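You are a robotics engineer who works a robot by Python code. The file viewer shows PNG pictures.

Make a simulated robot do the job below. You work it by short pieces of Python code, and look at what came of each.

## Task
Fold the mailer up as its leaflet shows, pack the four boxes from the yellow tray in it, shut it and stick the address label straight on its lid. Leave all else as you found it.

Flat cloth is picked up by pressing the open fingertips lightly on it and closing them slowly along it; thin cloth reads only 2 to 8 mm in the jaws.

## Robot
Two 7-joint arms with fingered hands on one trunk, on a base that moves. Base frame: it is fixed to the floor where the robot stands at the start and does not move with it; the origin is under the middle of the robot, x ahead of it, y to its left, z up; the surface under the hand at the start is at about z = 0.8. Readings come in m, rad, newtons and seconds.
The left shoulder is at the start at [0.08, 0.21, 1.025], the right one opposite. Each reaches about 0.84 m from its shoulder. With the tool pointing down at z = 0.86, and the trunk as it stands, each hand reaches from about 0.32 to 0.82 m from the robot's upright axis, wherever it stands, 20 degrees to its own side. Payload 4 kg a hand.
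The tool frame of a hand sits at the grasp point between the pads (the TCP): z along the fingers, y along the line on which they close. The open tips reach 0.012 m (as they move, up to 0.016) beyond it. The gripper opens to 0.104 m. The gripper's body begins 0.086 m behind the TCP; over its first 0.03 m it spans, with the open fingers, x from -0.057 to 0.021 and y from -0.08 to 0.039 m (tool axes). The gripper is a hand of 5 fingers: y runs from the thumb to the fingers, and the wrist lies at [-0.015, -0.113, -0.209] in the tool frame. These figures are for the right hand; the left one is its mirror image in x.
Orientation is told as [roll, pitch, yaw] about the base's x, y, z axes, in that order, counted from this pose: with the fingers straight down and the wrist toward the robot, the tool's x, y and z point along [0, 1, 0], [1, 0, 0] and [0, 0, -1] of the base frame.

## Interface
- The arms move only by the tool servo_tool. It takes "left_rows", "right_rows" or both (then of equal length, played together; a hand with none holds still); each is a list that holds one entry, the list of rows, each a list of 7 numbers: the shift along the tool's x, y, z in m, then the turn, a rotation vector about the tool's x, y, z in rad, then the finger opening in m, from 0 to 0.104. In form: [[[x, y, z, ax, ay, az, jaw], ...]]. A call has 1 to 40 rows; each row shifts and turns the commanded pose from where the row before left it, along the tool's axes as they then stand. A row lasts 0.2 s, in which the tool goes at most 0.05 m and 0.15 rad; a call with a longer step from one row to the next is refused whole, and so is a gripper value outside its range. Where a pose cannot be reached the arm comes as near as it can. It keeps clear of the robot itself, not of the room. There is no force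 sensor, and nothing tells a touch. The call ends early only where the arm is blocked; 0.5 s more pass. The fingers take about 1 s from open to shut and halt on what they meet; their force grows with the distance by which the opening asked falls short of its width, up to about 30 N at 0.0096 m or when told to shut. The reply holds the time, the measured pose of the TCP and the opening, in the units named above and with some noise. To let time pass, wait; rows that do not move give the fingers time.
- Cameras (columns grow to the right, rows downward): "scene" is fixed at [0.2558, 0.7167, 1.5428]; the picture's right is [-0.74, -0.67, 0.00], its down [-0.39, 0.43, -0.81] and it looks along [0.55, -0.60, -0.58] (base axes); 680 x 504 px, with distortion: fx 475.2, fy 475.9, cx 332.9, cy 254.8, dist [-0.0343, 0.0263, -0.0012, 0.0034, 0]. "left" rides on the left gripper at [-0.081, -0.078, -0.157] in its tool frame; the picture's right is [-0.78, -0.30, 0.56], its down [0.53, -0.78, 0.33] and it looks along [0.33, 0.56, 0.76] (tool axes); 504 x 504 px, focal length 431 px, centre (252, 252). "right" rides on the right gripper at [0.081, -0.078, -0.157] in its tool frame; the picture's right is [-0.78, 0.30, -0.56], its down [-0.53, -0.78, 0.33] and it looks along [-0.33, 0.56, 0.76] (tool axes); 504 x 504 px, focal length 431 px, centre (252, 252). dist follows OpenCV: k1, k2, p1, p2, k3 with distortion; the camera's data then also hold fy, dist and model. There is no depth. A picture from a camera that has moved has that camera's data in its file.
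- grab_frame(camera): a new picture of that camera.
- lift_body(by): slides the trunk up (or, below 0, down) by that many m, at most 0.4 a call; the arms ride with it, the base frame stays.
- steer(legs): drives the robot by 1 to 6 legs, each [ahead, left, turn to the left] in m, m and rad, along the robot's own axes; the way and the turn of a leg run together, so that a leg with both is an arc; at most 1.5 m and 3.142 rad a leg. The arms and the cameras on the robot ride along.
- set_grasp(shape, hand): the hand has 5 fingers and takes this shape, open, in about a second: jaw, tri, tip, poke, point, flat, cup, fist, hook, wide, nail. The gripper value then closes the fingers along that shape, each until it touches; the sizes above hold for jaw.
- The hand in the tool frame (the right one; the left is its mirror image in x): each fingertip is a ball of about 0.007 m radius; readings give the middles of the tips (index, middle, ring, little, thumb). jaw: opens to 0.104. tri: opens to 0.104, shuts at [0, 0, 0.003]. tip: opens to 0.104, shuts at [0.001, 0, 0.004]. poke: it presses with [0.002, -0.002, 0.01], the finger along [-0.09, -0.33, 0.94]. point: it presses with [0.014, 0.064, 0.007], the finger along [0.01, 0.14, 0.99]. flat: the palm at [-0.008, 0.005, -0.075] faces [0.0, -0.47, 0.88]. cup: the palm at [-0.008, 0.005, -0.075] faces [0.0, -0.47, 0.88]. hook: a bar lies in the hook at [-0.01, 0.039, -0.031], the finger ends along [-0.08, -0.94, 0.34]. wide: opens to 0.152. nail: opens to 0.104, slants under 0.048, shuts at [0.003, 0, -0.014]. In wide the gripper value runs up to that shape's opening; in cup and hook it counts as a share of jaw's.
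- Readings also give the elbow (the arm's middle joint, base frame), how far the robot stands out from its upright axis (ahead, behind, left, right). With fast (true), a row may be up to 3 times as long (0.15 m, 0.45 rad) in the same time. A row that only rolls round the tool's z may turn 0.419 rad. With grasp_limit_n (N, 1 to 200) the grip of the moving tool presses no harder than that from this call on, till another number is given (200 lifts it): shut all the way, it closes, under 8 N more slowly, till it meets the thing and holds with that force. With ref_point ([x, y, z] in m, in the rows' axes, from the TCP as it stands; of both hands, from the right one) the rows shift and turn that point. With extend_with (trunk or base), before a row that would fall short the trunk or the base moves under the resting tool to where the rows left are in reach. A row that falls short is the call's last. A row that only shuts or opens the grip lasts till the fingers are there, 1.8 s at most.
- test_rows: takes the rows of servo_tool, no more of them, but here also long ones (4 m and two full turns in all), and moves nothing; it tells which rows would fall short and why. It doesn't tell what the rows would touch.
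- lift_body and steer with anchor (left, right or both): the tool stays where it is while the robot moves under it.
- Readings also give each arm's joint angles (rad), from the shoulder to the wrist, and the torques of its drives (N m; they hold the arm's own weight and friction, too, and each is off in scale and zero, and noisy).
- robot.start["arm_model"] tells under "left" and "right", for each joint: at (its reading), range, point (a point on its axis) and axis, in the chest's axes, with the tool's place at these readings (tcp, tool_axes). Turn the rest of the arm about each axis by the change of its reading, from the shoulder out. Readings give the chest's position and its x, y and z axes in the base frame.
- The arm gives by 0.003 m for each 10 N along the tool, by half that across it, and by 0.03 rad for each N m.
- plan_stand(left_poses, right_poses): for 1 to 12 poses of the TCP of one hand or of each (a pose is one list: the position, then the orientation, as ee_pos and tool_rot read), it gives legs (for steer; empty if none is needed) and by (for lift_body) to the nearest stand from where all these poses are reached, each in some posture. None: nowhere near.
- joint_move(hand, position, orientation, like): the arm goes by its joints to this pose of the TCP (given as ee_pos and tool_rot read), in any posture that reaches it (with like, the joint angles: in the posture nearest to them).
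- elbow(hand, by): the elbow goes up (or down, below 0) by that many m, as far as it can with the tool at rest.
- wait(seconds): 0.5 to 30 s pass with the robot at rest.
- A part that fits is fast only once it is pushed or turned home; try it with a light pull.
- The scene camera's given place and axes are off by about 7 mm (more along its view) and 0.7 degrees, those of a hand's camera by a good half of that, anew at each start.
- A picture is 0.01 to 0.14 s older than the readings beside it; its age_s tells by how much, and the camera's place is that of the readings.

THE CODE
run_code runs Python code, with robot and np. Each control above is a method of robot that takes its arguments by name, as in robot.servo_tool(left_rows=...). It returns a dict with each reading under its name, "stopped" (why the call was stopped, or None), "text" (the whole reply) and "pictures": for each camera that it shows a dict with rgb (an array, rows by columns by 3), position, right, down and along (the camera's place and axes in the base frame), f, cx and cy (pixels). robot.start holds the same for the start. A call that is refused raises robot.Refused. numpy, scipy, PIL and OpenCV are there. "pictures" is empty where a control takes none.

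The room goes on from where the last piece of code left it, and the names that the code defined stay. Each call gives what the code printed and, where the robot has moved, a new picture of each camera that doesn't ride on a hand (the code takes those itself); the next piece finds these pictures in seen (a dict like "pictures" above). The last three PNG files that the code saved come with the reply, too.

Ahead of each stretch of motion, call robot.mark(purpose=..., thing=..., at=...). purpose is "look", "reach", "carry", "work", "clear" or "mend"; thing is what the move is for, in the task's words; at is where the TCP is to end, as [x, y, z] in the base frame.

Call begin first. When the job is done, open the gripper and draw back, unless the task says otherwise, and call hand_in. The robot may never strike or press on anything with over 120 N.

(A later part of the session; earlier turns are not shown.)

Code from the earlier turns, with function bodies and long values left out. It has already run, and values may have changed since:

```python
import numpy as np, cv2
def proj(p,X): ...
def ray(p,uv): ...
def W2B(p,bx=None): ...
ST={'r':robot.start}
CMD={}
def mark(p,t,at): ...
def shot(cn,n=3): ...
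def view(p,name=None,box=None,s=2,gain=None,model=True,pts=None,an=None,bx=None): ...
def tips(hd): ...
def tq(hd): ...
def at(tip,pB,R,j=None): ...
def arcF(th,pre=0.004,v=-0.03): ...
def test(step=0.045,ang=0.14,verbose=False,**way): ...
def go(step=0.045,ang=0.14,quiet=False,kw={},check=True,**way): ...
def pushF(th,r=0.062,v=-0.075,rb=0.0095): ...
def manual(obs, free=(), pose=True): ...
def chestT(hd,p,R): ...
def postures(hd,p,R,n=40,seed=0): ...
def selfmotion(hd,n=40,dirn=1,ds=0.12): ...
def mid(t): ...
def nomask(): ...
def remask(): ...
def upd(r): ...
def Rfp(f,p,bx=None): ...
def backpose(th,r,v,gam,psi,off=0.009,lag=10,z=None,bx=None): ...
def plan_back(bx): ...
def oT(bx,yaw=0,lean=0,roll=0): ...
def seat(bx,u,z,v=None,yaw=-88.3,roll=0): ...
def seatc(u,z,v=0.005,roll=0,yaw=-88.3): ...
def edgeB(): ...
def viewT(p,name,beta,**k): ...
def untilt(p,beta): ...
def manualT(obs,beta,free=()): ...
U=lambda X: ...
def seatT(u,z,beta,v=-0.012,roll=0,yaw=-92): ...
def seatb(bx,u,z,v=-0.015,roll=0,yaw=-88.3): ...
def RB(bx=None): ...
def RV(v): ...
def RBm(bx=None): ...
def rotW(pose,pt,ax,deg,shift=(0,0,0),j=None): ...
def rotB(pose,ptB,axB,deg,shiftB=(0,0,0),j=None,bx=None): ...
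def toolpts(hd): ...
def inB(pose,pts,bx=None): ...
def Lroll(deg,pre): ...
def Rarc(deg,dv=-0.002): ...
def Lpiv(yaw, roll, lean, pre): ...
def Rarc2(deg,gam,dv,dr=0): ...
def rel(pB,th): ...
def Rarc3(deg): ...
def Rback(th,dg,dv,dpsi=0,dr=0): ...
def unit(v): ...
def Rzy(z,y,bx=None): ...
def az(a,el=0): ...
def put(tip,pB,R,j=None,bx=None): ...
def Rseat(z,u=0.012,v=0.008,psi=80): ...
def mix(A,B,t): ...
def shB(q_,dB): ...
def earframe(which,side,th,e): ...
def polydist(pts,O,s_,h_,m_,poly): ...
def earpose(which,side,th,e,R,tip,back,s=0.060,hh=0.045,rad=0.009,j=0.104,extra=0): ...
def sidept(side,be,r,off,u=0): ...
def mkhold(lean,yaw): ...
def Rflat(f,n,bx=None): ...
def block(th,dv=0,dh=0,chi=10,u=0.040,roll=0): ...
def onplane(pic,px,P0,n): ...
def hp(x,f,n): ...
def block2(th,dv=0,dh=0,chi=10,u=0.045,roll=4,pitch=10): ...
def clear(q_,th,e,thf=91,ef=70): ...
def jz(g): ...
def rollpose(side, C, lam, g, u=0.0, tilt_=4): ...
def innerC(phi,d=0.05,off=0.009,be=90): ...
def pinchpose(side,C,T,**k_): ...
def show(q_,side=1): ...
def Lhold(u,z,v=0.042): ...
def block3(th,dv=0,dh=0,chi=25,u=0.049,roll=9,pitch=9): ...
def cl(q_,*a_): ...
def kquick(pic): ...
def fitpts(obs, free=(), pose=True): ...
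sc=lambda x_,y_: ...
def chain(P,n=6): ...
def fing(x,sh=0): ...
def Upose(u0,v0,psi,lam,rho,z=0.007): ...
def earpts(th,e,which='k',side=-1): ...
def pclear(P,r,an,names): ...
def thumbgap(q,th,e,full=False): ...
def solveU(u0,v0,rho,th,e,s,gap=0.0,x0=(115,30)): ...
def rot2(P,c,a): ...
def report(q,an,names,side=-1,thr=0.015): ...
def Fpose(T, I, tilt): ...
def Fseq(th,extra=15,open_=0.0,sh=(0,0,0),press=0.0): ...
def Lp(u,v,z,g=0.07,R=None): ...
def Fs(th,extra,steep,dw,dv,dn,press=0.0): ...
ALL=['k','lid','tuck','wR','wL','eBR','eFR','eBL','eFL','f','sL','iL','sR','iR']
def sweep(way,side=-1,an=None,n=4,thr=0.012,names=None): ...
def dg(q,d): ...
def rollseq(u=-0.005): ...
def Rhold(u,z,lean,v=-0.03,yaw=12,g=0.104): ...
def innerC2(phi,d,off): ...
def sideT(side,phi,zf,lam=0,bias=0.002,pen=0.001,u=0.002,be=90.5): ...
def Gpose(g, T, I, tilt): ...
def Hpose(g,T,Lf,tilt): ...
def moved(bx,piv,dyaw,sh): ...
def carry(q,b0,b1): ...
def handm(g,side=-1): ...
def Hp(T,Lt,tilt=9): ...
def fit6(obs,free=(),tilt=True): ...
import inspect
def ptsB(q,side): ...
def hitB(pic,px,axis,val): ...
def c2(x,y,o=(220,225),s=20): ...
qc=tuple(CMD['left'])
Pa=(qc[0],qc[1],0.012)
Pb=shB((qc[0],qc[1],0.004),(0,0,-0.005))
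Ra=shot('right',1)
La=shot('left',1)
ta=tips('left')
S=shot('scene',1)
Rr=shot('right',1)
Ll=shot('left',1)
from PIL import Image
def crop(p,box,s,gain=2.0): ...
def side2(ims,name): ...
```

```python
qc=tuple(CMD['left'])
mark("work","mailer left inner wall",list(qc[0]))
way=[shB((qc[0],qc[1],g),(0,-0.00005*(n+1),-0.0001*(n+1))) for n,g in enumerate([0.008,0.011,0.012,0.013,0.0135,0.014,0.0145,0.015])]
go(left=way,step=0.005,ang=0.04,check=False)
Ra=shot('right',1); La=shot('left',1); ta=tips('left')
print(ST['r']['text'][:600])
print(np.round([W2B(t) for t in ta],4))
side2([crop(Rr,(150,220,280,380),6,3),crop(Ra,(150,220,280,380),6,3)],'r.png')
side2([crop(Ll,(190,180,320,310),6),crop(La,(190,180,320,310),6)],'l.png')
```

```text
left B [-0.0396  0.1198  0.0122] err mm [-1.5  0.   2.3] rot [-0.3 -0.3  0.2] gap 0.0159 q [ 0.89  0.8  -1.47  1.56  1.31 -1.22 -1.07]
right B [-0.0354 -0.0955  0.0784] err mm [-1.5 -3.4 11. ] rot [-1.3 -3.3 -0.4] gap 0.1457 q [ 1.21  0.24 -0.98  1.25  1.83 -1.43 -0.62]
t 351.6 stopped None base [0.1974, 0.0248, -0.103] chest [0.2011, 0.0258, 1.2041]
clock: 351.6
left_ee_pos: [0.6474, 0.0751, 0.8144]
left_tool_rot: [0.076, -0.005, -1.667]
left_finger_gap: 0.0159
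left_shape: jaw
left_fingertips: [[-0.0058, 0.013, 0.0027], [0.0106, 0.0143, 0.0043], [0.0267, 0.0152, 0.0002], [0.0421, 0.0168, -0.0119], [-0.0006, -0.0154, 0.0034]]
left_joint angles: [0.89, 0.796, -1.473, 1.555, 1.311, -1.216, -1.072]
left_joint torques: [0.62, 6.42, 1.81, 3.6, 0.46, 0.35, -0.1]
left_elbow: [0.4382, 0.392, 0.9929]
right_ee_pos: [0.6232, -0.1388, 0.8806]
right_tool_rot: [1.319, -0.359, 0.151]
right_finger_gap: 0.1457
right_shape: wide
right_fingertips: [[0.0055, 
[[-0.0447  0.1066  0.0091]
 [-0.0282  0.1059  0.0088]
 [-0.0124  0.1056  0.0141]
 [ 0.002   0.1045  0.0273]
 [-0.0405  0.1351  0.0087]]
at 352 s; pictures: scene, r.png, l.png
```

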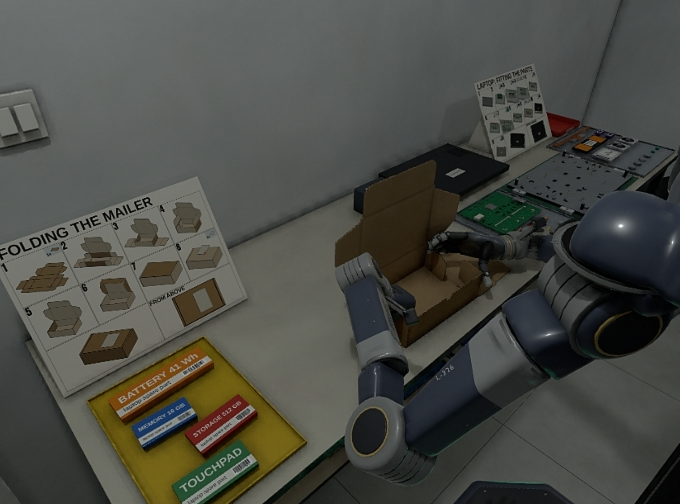

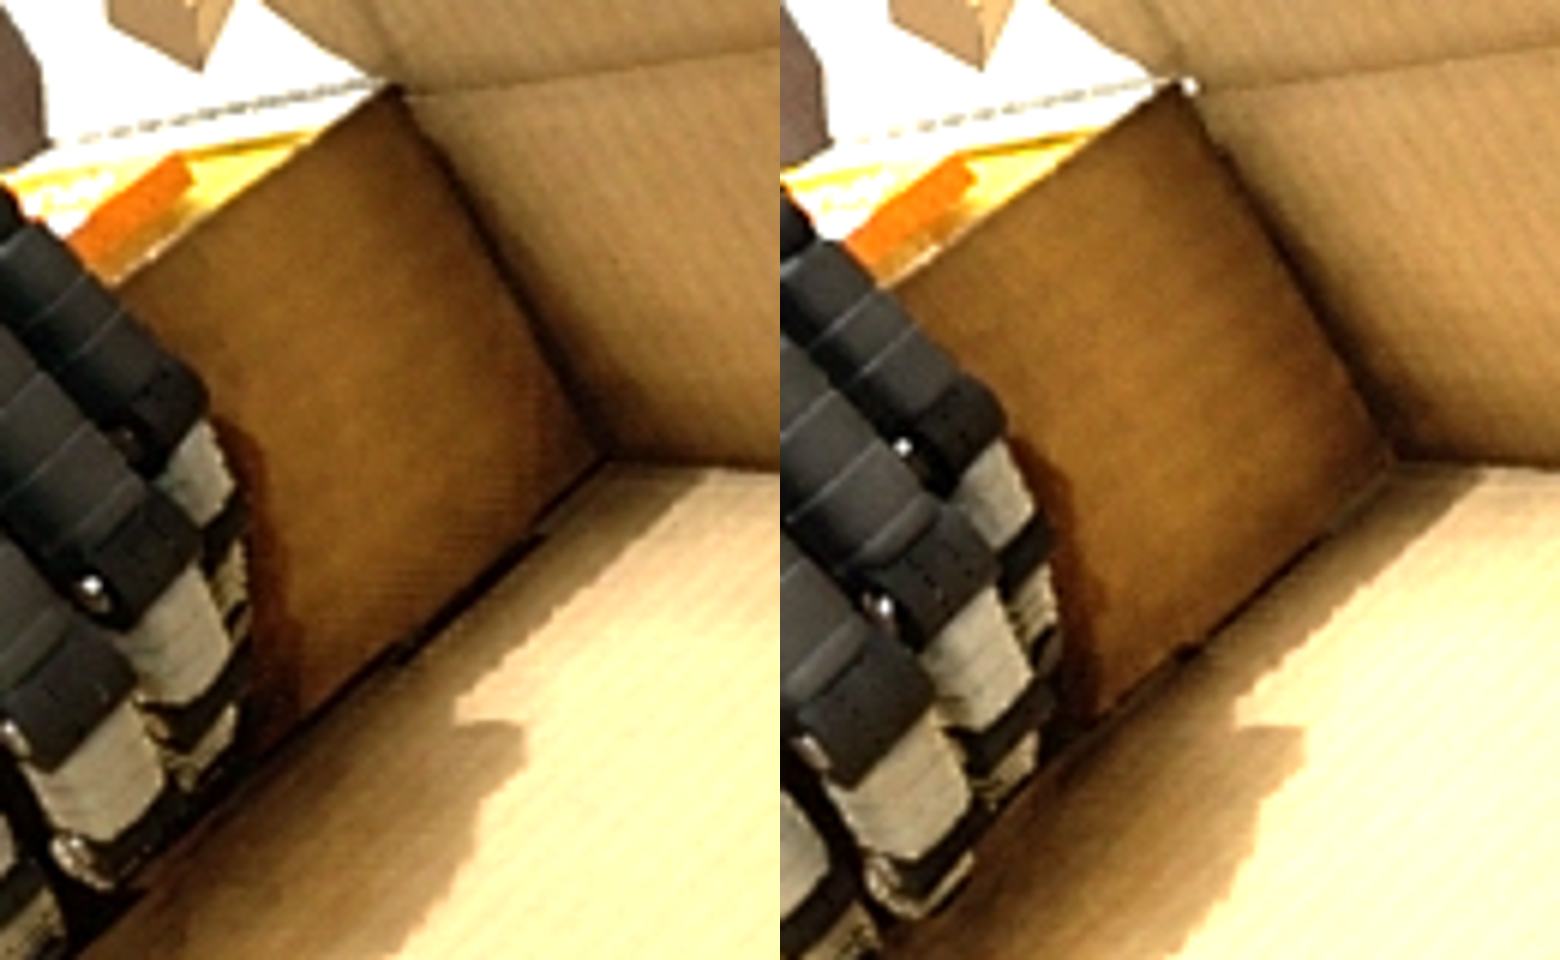

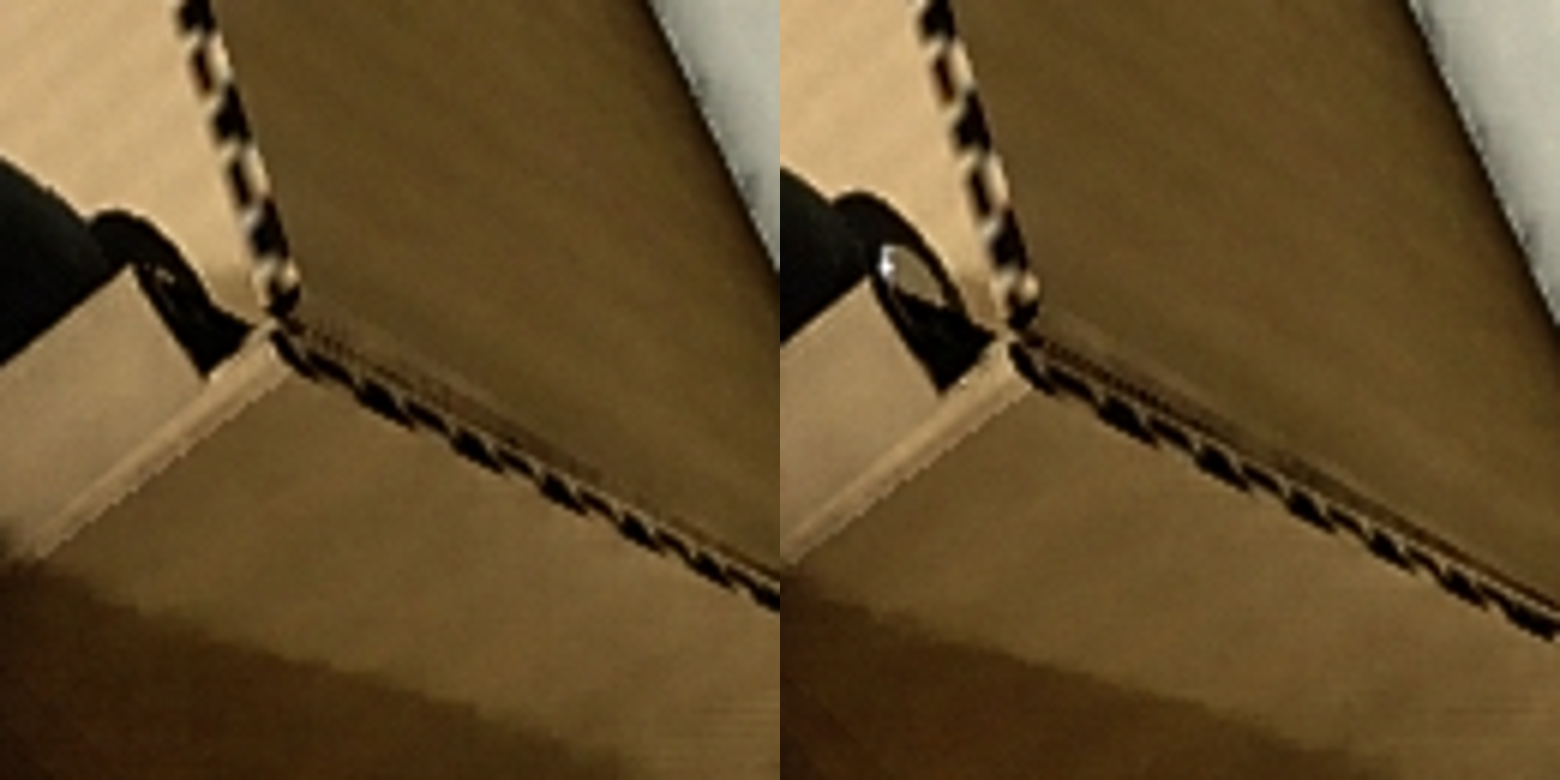

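```python
qc=tuple(CMD['left'])
Pc=shB((qc[0],qc[1],0.03),(0,0,0.004))
mark("clear","mailer left inner wall",list(Pc[0]))
go(left=[Pc],step=0.002,ang=0.04,check=False)
S=shot('scene',1); Rr=shot('right',1); Ll=shot('left',1)
print(np.round([W2B(t) for t in tips('left')],4)); print(np.round([W2B(t) for t in tips('right')],4))
side2([crop(Ra,(150,220,280,380),6,3),crop(Rr,(150,220,280,380),6,3)],'r.png')
view(Ll,'l.png',s=2,gain=1.6,model=False)
view(S,'s.png',box=(330,140,560,380),s=4,gain=1.6)
```

```text
left B [-0.0406  0.1192  0.0149] err mm [-2.6 -0.5  1. ] rot [-0.3 -0.3  0.2] gap 0.0299 q [ 0.88  0.81 -1.48  1.56  1.32 -1.21 -1.06]
right B [-0.0353 -0.0954  0.0783] err mm [-1.4 -3.4 10.9] rot [-1.3 -3.3 -0.4] gap 0.1457 q [ 1.21  0.24 -0.98  1.26  1.82 -1.43 -0.62]
t 353.3 stopped None base [0.1973, 0.0248, -0.103] chest [0.2013, 0.0255, 1.2039]
[[-0.0458  0.0967  0.0104]
 [-0.0285  0.0977  0.0116]
 [-0.0124  0.0964  0.0173]
 [ 0.0013  0.0959  0.0304]
 [-0.0414  0.1418  0.0118]]
[[ 0.0327 -0.0844  0.1123]
 [ 0.0417 -0.0862  0.0981]
 [ 0.0438 -0.088   0.0825]
 [ 0.0522 -0.1123  0.0741]
 [-0.1023 -0.1242  0.0535]]
at 353 s; pictures: scene, r.png, l.png, s.png
```

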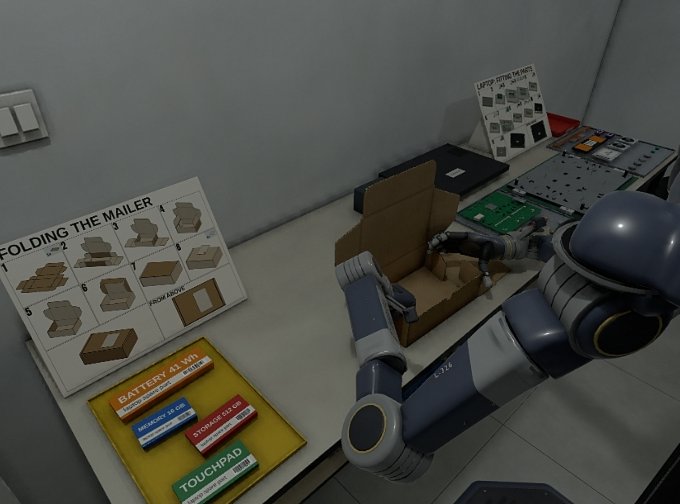

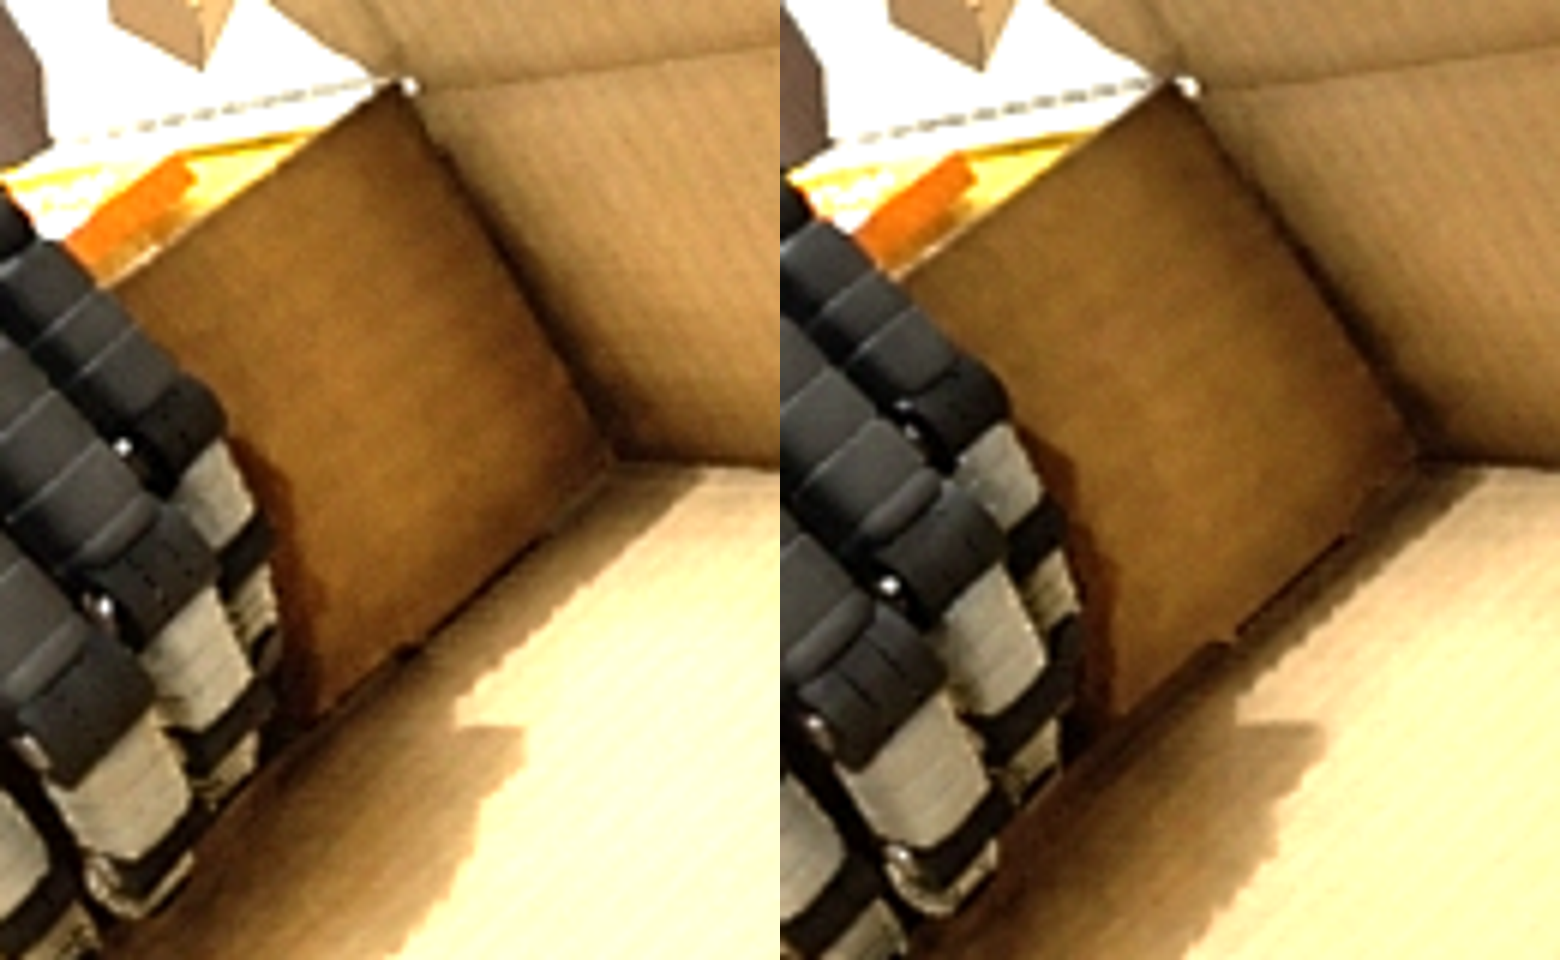

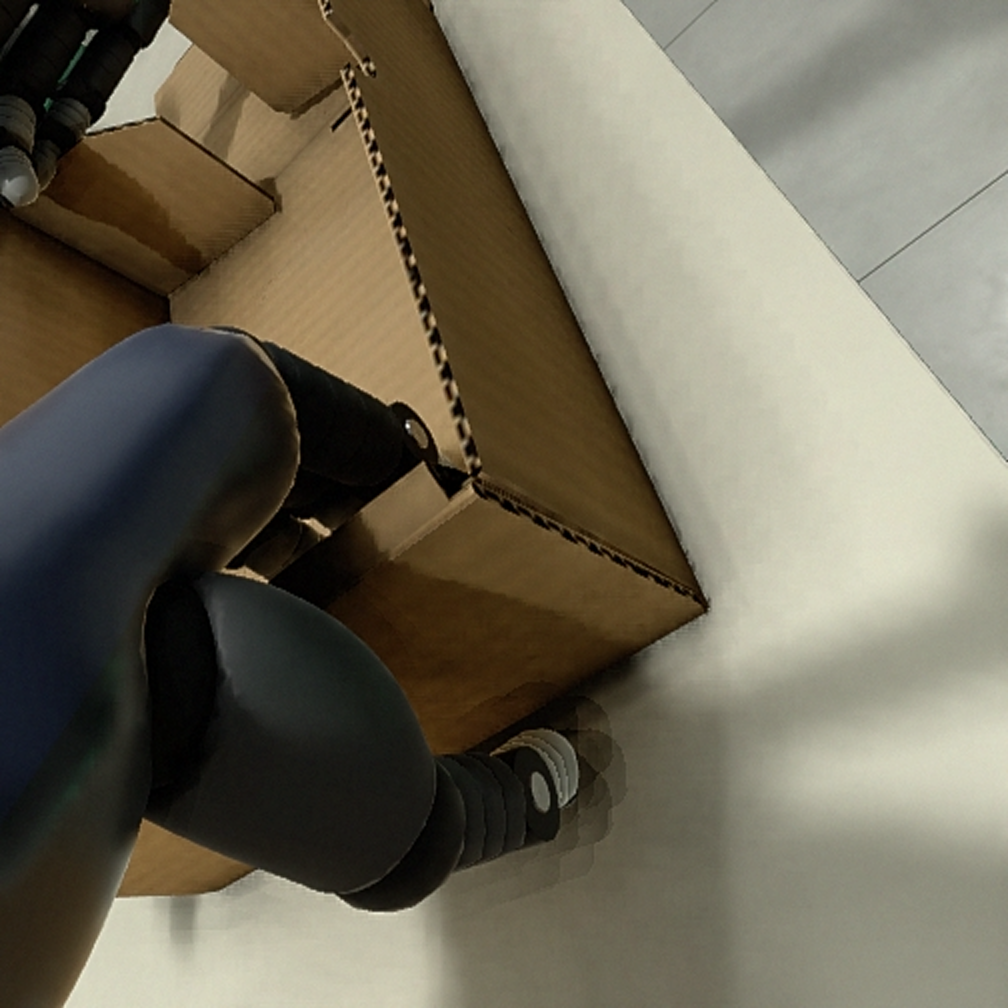

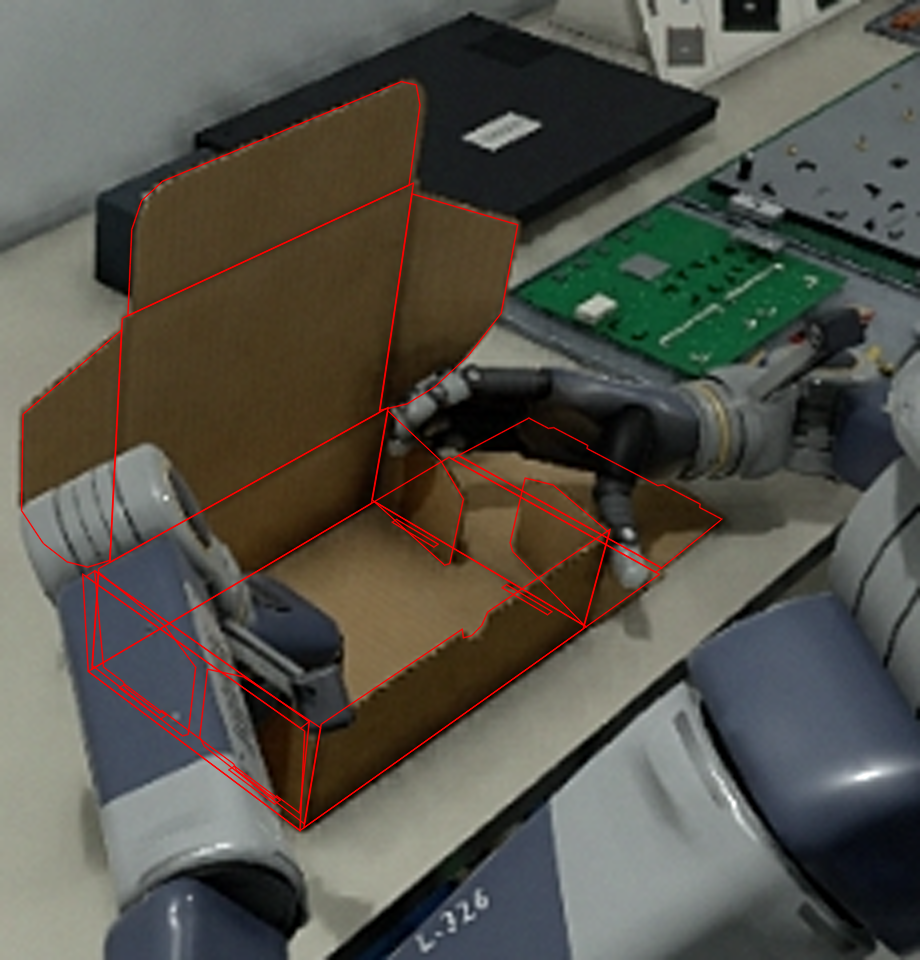

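```python
qc=tuple(CMD['left']); c=W2B(qc[0]); print(c)
T1=rotB(qc,c,(0,1,0),14,shiftB=(-0.001,0.0003,0.012),j=0.024)
T2=rotB(qc,c,(0,1,0),28,shiftB=(-0.002,0.0006,0.022),j=0.016)
T3=shB((T2[0],T2[1],0.011),(0,0,-0.018))
print(ptsB(T2,1)); print(np.round(RBm().T@T2[1],3))
test(left=[T1,T2,T3],verbose=True)
hm=handm(0.012,1)
print(type(hm), len(hm))
try:
    for k_,v_ in (hm.items() if isinstance(hm,dict) else enumerate(hm)): print(k_,v_)
except Exception as e: print(e)
print(ALL)
```

```text
[-0.0381  0.1198  0.0139]
[[-0.0467  0.1052  0.0345]
 [-0.0312  0.1057  0.0276]
 [-0.015   0.1052  0.0247]
 [-0.0417  0.1364  0.0334]]
[[ 0.913  0.028 -0.407]
 [ 0.032 -0.999  0.002]
 [-0.407 -0.015 -0.913]]
5 rows: every row is in reach
<class 'dict'> 8
i [[-0.006   0.013   0.0049  0.007 ]
 [-0.006   0.0158  0.0015  0.0073]
 [-0.006   0.0186 -0.0019  0.0075]
 [-0.006   0.0214 -0.0053  0.0077]
 [-0.006   0.0242 -0.0087  0.008 ]
 [-0.006   0.0265 -0.0138  0.0083]
 [-0.006   0.0288 -0.0188  0.0085]
 [-0.006   0.0311 -0.0238  0.0087]
 [-0.006   0.0334 -0.0288  0.009 ]
 [-0.006   0.0323 -0.0406  0.0097]
 [-0.006   0.0312 -0.0524  0.0105]
 [-0.006   0.0301 -0.0642  0.0112]
 [-0.006   0.029  -0.076   0.012 ]]
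m [[ 0.011   0.013   0.0059  0.007 ]
 [ 0.011   0.0158  0.0024  0.0073]
 [ 0.011   0.0186 -0.001   0.0075]
 [ 0.011   0.0214 -0.0045  0.0077]
 [ 0.011   0.0242 -0.008   0.008 ]
 [ 0.011   0.0265 -0.0131  0.0083]
 [ 0.011   0.0288 -0.0182  0.0085]
 [ 0.011   0.0311 -0.0232  0.0087]
 [ 0.011   0.0334 -0.0283  0.009 ]
 [ 0.011   0.0323 -0.0402  0.0097]
 [ 0.011   0.0312 -0.0522  0.0105]
 [ 0.011   0.0301 -0.0641  0.0112]
 [ 0.011   0.029  -0.076   0.012 ]]
r [[ 0.028   0.013   0.0019  0.007 ]
 [ 0.028   0.0157 -0.0013  0.0073]
 [ 0.028   0.0185 -0.0046  0.0075]
 [ 0.028   0.0212 -0.0079  0.0077]
 [ 0.028   0.0239 -0.0111  0.008 ]
 [ 0.028   0.0262 -0.016   0.0083]
 [ 0.028   0.0285 -0.0209  0.0085]
 [ 0.028   0.0308 -0.0258  0.0087]
 [ 0.028   0.033  -0.0306  0.009 ]
 [ 0.028   0.032  -0.0425  0.0097]
 [ 0.028   0.031  -0.0543  0.0105]
 [ 0.028   0.03   -0.0662  0.0112]
 [ 0.028   0.029  -0.078   0.012 ]]
l [[ 0.043   0.011  -0.0161  0.007 ]
 [ 0.043   0.0137 -0.0183  0.0073]
 [ 0.043   0.0163 -0.0206  0.0075]
 [ 0.043   0.019  -0.0228  0.0077]
 [ 0.043   0.0216 -0.025   0.008 ]
 [ 0.043   0.0239 -0.0289  0.0083]
 [ 0.043   0.0263 -0.0328  0.0085]
 [ 0.043   0.0286 -0.0367  0.0087]
 [ 0.043   0.0309 -0.0406  0.009 ]
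 [ 0.043   0.0305 -0.0514  0.0097]
 [ 0.043   0.03   -0.0623  0.0105]
 [ 0.043   0.0295 -0.0731  0.0112]
 [ 0.043   0.029  -0.084   0.012 ]]
t [[-0.     -0.014   0.0039  0.007 ]
 [-0.0008 -0.0139 -0.0021  0.0075]
 [-0.0015 -0.0139 -0.0081  0.008 ]
 [-0.0023 -0.0138 -0.0141  0.0085]
 [-0.003  -0.0137 -0.0202  0.009 ]
 [-0.0035 -0.0152 -0.0282  0.0097]
 [-0.004  -0.0167 -0.0362  0.0105]
 [-0.0045 -0.0182 -0.0442  0.0112]
 [-0.005  -0.0197 -0.0522  0.012 ]
 [-0.005  -0.0199 -0.0574  0.0133]
 [-0.005  -0.02   -0.0626  0.0145]
 [-0.005  -0.0202 -0.0678  0.0158]
 [-0.005  -0.0203 -0.073   0.017 ]]
palm [[-0.006   0.02   -0.082   0.014 ]
 [-0.005   0.01   -0.0872  0.015 ]
 [-0.0039  0.     -0.0925  0.016 ]
 [-0.0029 -0.01   -0.0978  0.017 ]
 [-0.0018 -0.02   -0.103   0.018 ]
 [-0.0001 -0.0275 -0.1098  0.019 ]
 [ 0.0016 -0.035  -0.1165  0.02  ]
 [ 0.0033 -0.0425 -0.1232  0.021 ]
 [ 0.005  -0.05   -0.13    0.022 ]
 [ 0.018   0.02   -0.082   0.014 ]
 [ 0.0178  0.01   -0.0872  0.015 ]
 [ 0.0177  0.     -0.0925  0.016 ]
 [ 0.0175 -0.01   -0.0978  0.017 ]
 [ 0.0174 -0.02   -0.103   0.018 ]
 [ 0.0173 -0.0275 -0.1098  0.019 ]
 [ 0.0172 -0.035  -0.1165  0.02  ]
 [ 0.0171 -0.0425 -0.1232  0.021 ]
 [ 0.017  -0.05   -0.13    0.022 ]
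 [ 0.042   0.02   -0.082   0.014 ]
 [ 0.0407  0.01   -0.0872  0.015 ]
 [ 0.0393  0.     -0.0925  0.016 ]
 [ 0.038  -0.01   -0.0978  0.017 ]
 [ 0.0366 -0.02   -0.103   0.018 ]
 [ 0.0347 -0.0275 -0.1098  0.019 ]
 [ 0.0328 -0.035  -0.1165  0.02  ]
 [ 0.0309 -0.0425 -0.1232  0.021 ]
 [ 0.029  -0.05   -0.13    0.022 ]]
wrist [[ 0.015  -0.06   -0.14    0.028 ]
 [ 0.015  -0.0732 -0.1573  0.0315]
 [ 0.015  -0.0865 -0.1745  0.035 ]
 [ 0.015  -0.0998 -0.1918  0.0385]
 [ 0.015  -0.113  -0.209   0.042 ]]
cam [[-0.081 -0.078 -0.157  0.025]
 [-0.05  -0.075 -0.155  0.015]]
['k', 'lid', 'tuck', 'wR', 'wL', 'eBR', 'eFR', 'eBL', 'eFL', 'f', 'sL', 'iL', 'sR', 'iR']
at 353 s; pictures: scene
```

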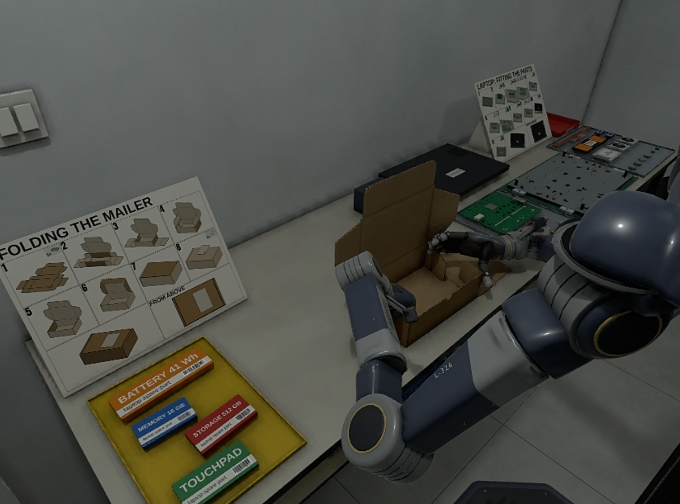

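```python
T2b=shB((T2[0],T2[1],0.011),(0,0,-0.004))
mark("work","mailer left top fold",list(T3[0]))
go(left=[T1,T2,T2b,T3],step=[0.012,0.012,0.005,0.005],ang=0.10,check=False)
S=shot('scene',1); Rr=shot('right',1); Ll=shot('left',1)
print(np.round([W2B(t) for t in tips('left')],4)); print(np.round([W2B(t) for t in tips('right')],4)); print(ST['r']['left_joint torques'])
side2([crop(Rr,(30,180,280,400),5,2.5)],'r.png')
view(Ll,'l.png',s=2,gain=1.6,model=False)
view(S,'s.png',box=(330,140,560,380),s=4,gain=1.6)
```

```text
left B [-0.0417  0.1209  0.0234] err mm [-1.6  0.5  5.5] rot [-0.3 -0.9 -0. ] gap 0.0125 q [ 0.56  0.96 -1.33  1.09  1.66 -1.51 -1.02]
right B [-0.0354 -0.0954  0.0784] err mm [-1.5 -3.3 11. ] rot [-1.3 -3.4 -0.2] gap 0.1457 q [ 1.21  0.24 -0.98  1.25  1.83 -1.43 -0.62]
t 355.8 stopped None base [0.1974, 0.0248, -0.103] chest [0.2011, 0.0267, 1.2031]
[[-0.0484  0.1114  0.0232]
 [-0.0319  0.1109  0.0157]
 [-0.0166  0.1094  0.013 ]
 [ 0.003   0.1111  0.0172]
 [-0.0433  0.131   0.0228]]
[[ 0.0326 -0.0841  0.1125]
 [ 0.0416 -0.0859  0.0983]
 [ 0.0436 -0.0876  0.0826]
 [ 0.0522 -0.1119  0.0743]
 [-0.1023 -0.1243  0.0535]]
[-0.26, 7.14, 0.98, 2.83, 0.46, 0.51, 0.08]
at 356 s; pictures: scene, r.png, l.png, s.png
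```

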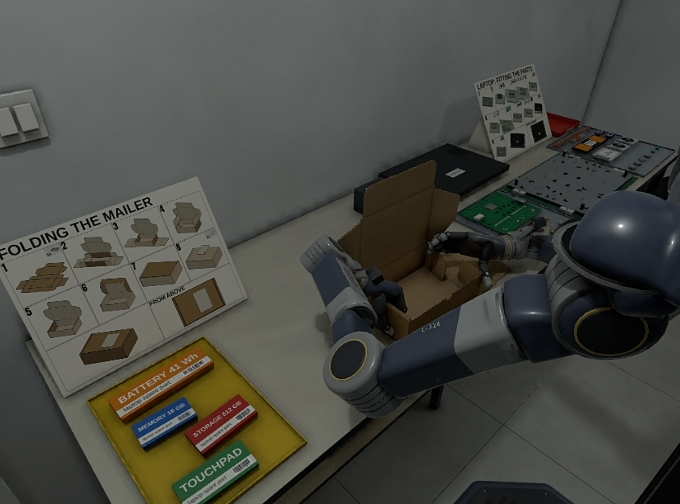

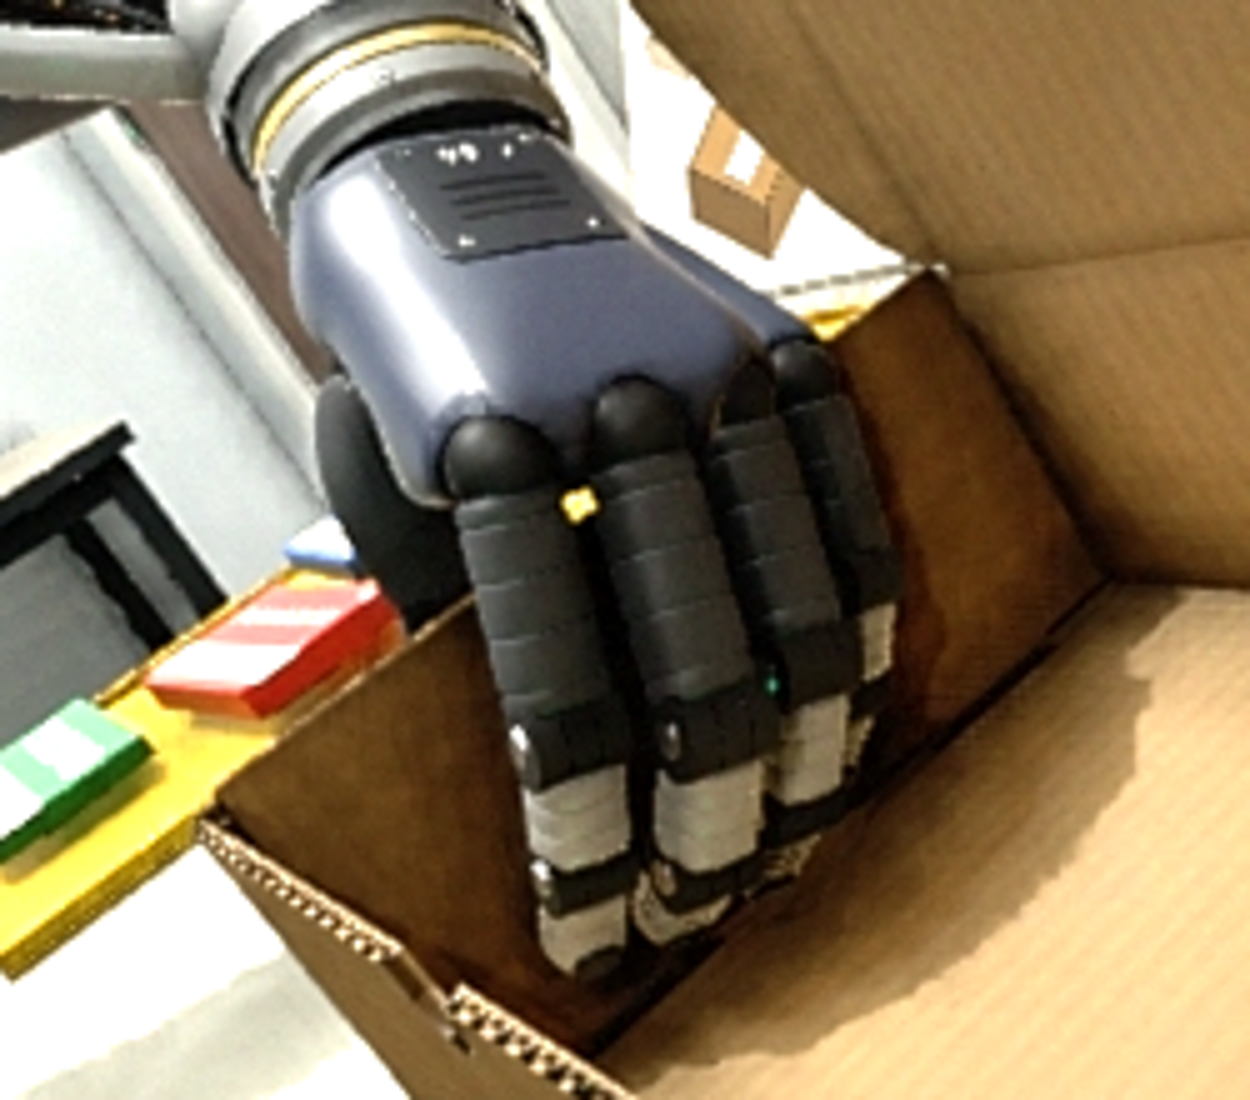

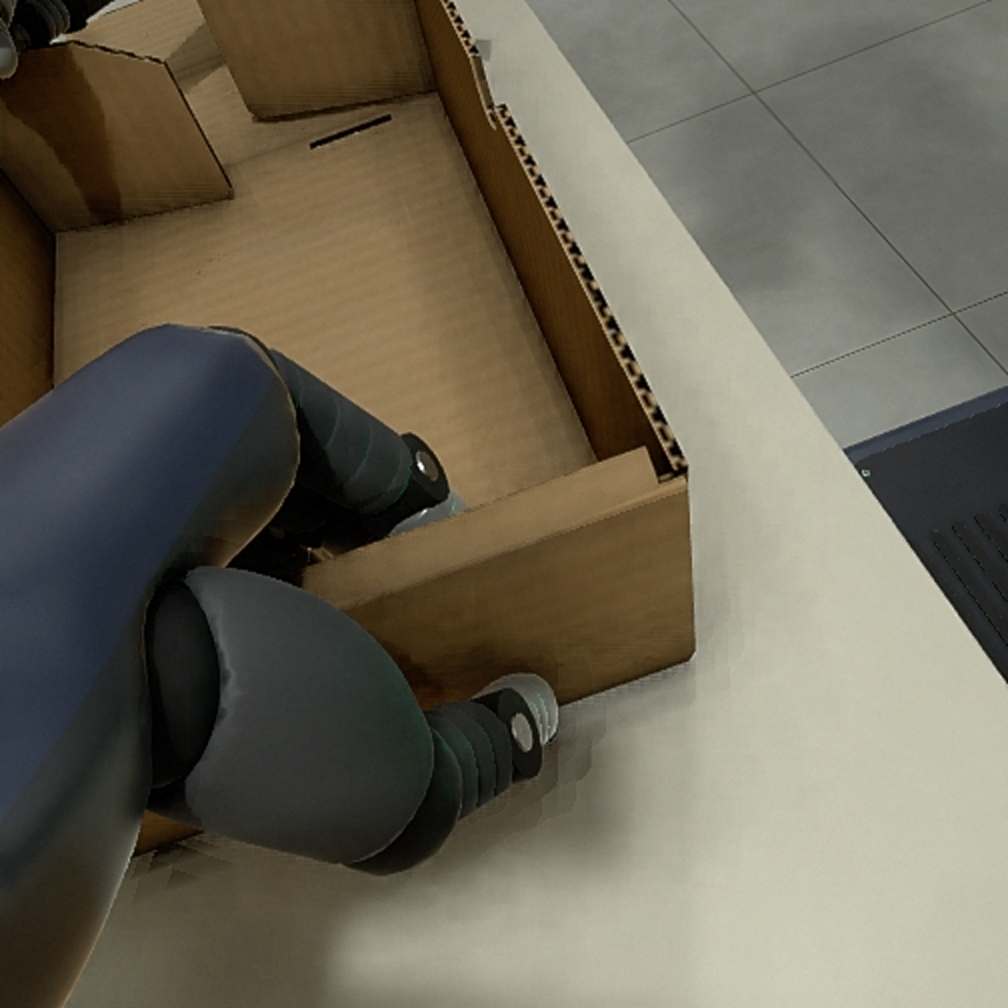

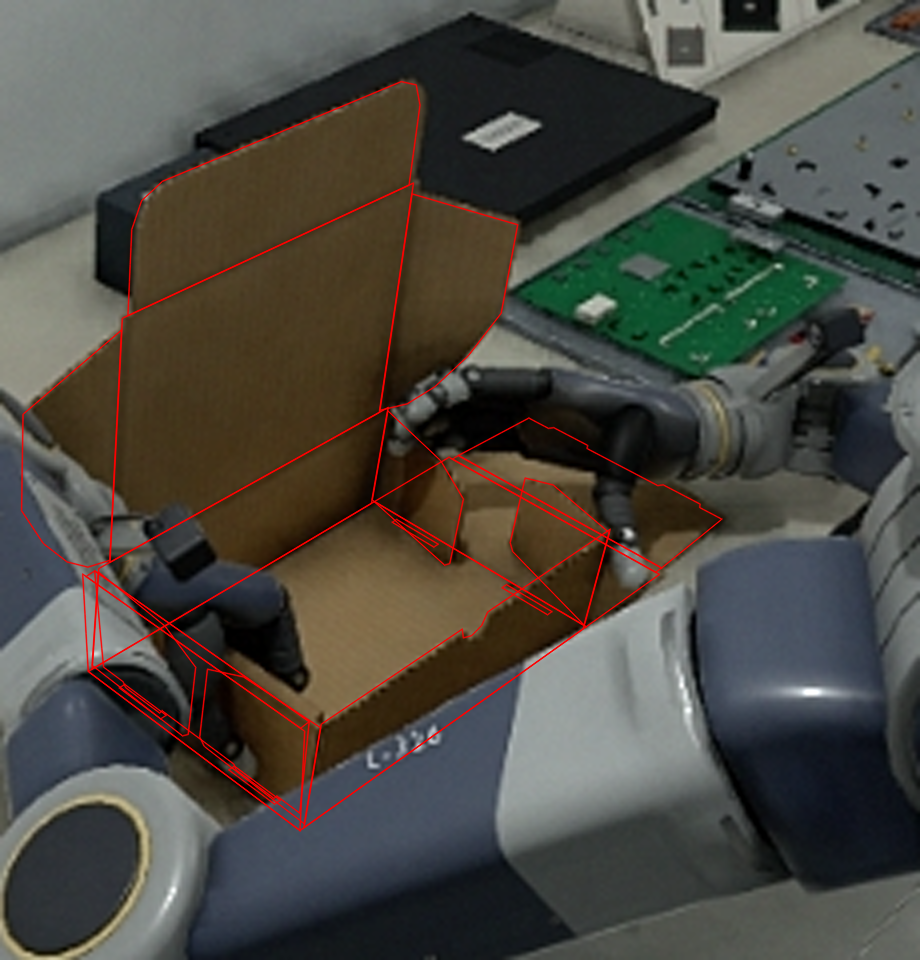

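```python
T4=shB(T3,(0,0,-0.014))
Rb,Lb=Rr,Ll
go(left=[T4],step=0.005,ang=0.10,check=False)
Rr=shot('right',1); Ll=shot('left',1)
print(np.round([W2B(t) for t in tips('left')],4)); print(np.round([W2B(t) for t in tips('right')],4)); print(ST['r']['left_joint torques'])
side2([crop(Rb,(150,220,280,380),6,3),crop(Rr,(150,220,280,380),6,3)],'r.png')
side2([crop(Lb,(270,190,370,290),7),crop(Ll,(270,190,370,290),7)],'l.png')
print([ (j['range']) for j in robot.start['arm_model']['left']['joints']] if 'joints' in robot.start['arm_model']['left'] else robot.start['arm_model']['left'].keys())
```

```text
left B [-0.0401  0.1177  0.0171] err mm [-0.1 -2.7 13.2] rot [-0.9 -2.1 -0.4] gap 0.0126 q [ 0.56  0.95 -1.33  1.09  1.65 -1.49 -1.04]
right B [-0.0353 -0.0944  0.0775] err mm [-1.5 -2.4 10.1] rot [-1.3 -3.1 -0.2] gap 0.1457 q [ 1.21  0.24 -0.98  1.25  1.83 -1.42 -0.62]
t 356.9 stopped None base [0.1973, 0.0248, -0.103] chest [0.1999, 0.0265, 1.2037]
[[-0.0463  0.1085  0.018 ]
 [-0.0316  0.1078  0.0096]
 [-0.0139  0.1074  0.0084]
 [ 0.005   0.1086  0.012 ]
 [-0.0429  0.13    0.0164]]
[[ 0.0328 -0.0832  0.1113]
 [ 0.0417 -0.085   0.0971]
 [ 0.0437 -0.0868  0.0814]
 [ 0.0532 -0.1129  0.0724]
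 [-0.1008 -0.1229  0.053 ]]
[0.84, 2.64, -2.96, -1.16, -1.96, 0.96, 0.1]
dict_keys(['at', 'range', 'point', 'axis', 'slides', 'tcp', 'tool_axes'])
at 357 s; pictures: scene, r.png, l.png
```

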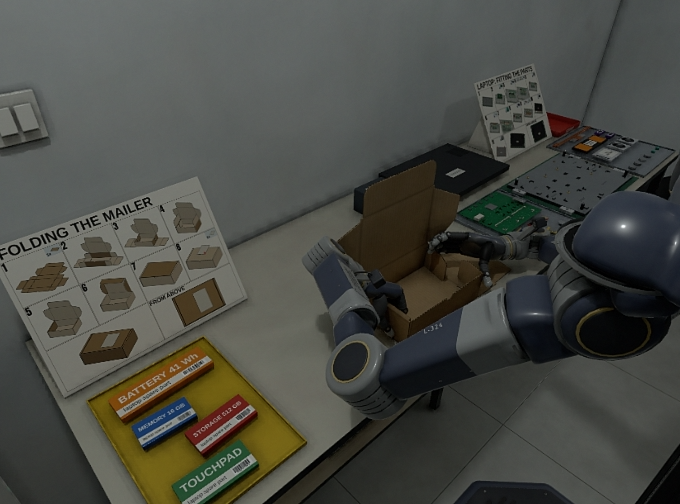

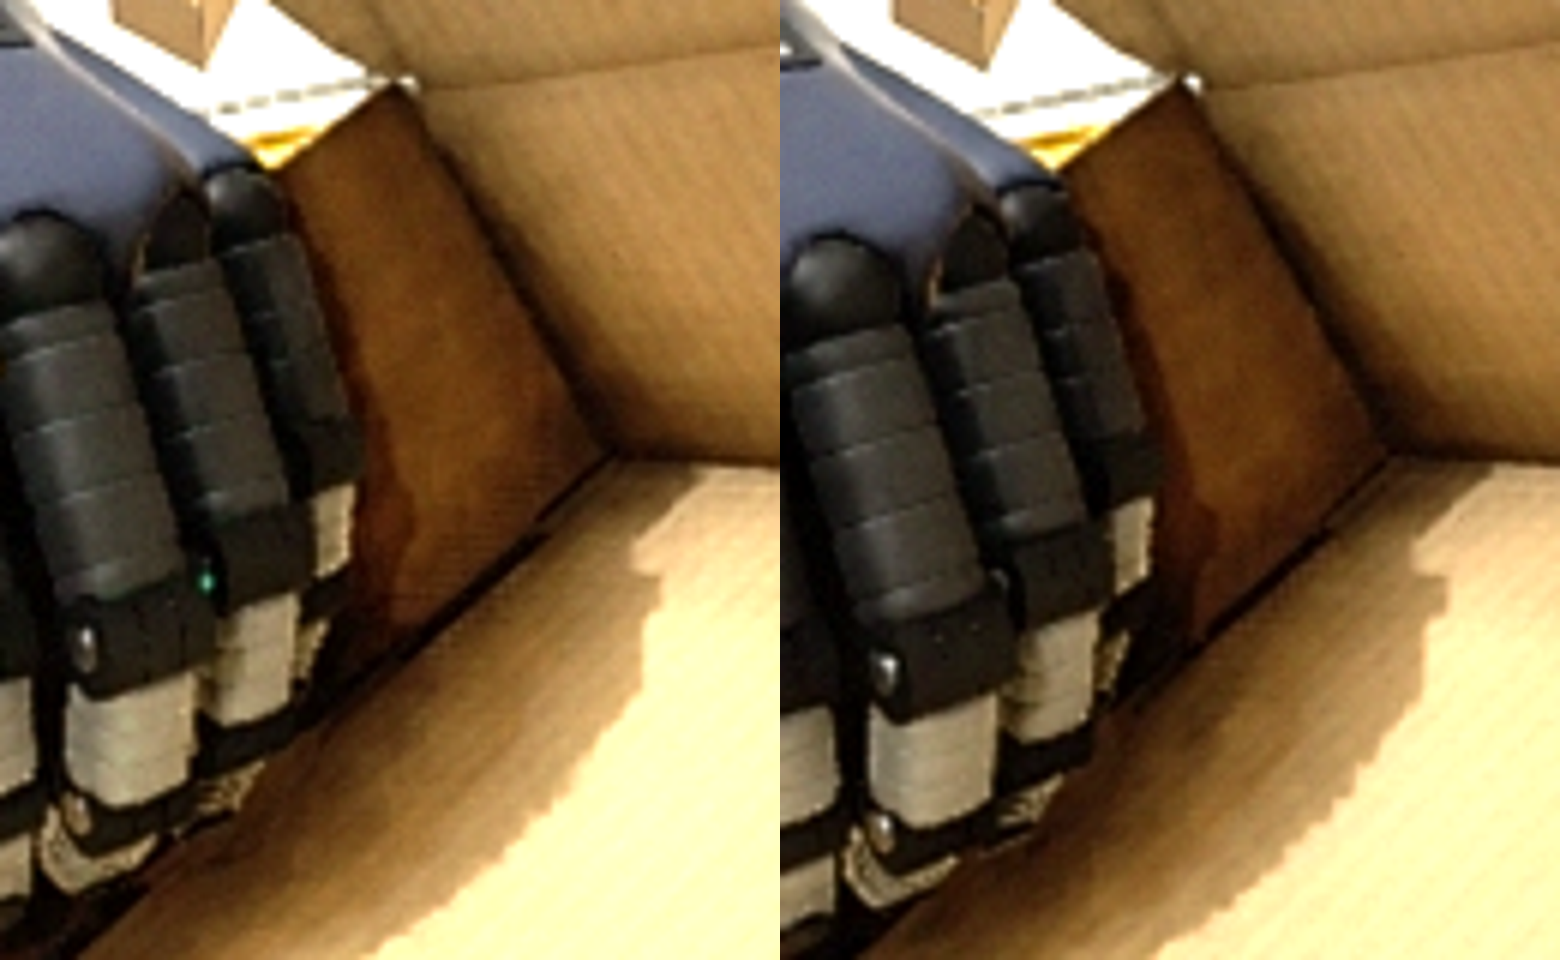

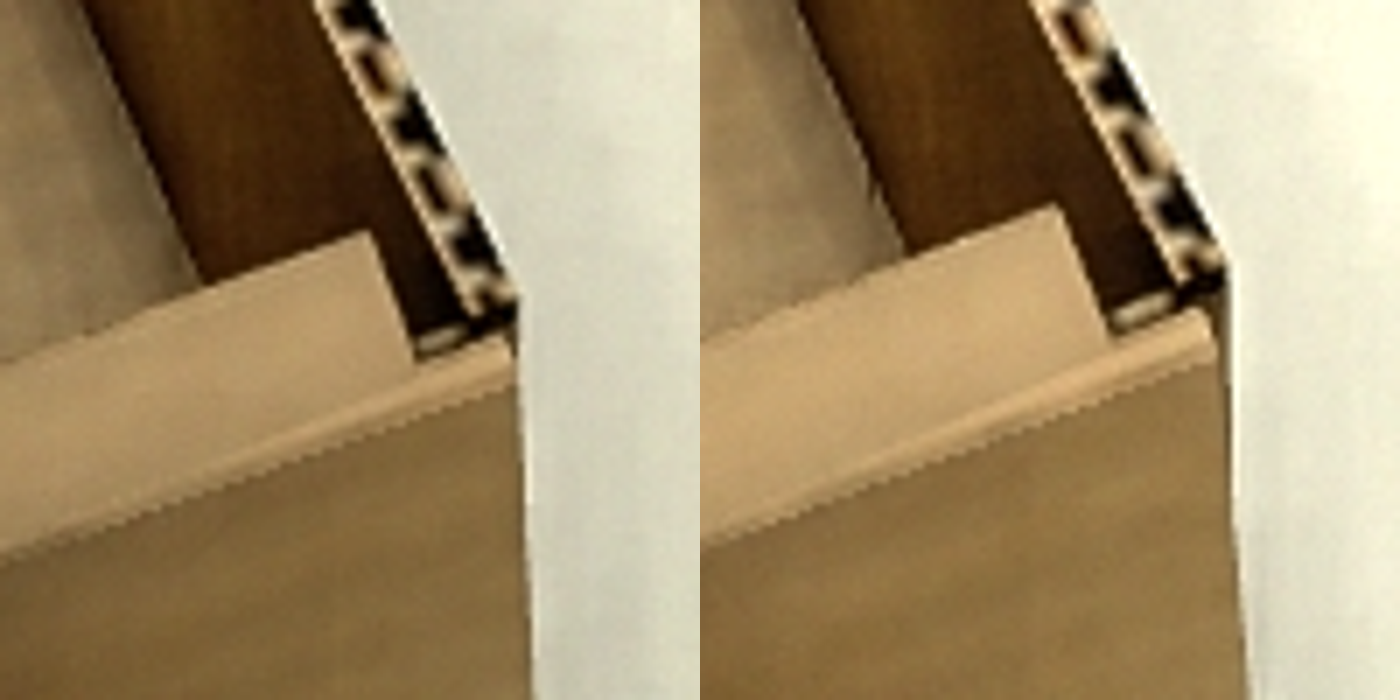

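```python
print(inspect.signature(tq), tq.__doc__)
AM=robot.start['arm_model']
print(AM['left']['range'], AM['left']['slides'])
print([k for k in ST['r'].keys()])
from scipy.spatial.transform import Rotation as Rot
def jac(hd,r=None):
    r=r or ST['r']; m=AM[hd]; q=np.array(r[hd+'_joint angles']); 
    P=np.array(m['point'],float); A=np.array(m['axis'],float); at=np.array(m['at'],float)
    tcp=np.array(m['tcp'],float)
    P=P.copy(); A=A.copy()
    for i in range(7):
        Rq=Rot.from_rotvec(A[i]*(q[i]-at[i])).as_matrix()
        for j in range(i+1,7):
            P[j]=P[i]+Rq@(P[j]-P[i]); A[j]=Rq@A[j]
        tcp=P[i]+Rq@(tcp-P[i])
    return P,A,tcp
ck=[k for k in ST['r'].keys() if 'chest' in k]; print({k:ST['r'][k] for k in ck})
```

```text
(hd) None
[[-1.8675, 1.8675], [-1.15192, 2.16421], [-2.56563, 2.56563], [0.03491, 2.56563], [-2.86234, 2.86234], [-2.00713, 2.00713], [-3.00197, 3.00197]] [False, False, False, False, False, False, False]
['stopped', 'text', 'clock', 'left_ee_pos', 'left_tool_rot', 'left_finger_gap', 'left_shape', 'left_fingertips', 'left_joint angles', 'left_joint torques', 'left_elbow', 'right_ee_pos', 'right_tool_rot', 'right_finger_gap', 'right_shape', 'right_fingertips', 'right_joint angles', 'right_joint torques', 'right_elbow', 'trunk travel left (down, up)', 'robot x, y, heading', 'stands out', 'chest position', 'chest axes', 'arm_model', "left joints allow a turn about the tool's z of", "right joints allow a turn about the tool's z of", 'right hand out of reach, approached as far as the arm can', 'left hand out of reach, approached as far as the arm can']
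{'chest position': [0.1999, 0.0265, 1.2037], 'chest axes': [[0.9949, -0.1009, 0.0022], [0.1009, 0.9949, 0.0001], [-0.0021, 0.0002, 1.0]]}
at 357 s; pictures: none, as the robot has not moved
```

```python
def wrench(hd,dtau,r=None):
    r=r or ST['r']
    P,A,tcp=jac(hd,r); C=np.array(r['chest axes']).T; c0=np.array(r['chest position'])
    Pw=c0+P@C.T; Aw=A@C.T; t=c0+C@tcp
    J=np.array([np.r_[np.cross(Aw[i],t-Pw[i]),Aw[i]] for i in range(7)])
    w,res,_,_=np.linalg.lstsq(J,-np.array(dtau),rcond=None)
    RB=RBm()
    return RB.T@w[:3],RB.T@w[3:],res,W2B(t)
F,M,res,t=wrench('left',[1.1,-4.5,-3.94,-3.99,-2.42,0.45,0.02])
print(np.round(F,1),np.round(M,2),res,t)
print('closest pt',np.cross(F,M)/F.dot(F), 'pitch',F.dot(M)/F.dot(F))
```

```text
[-0.3 -1.9 18.1] [ 0.4  -0.42 -0.39] [0.0205] [-0.0409  0.119   0.0197]
closest pt [0.0252 0.0217 0.0027] pitch -0.01958830434552652
at 357 s; pictures: none, as the robot has not moved
```

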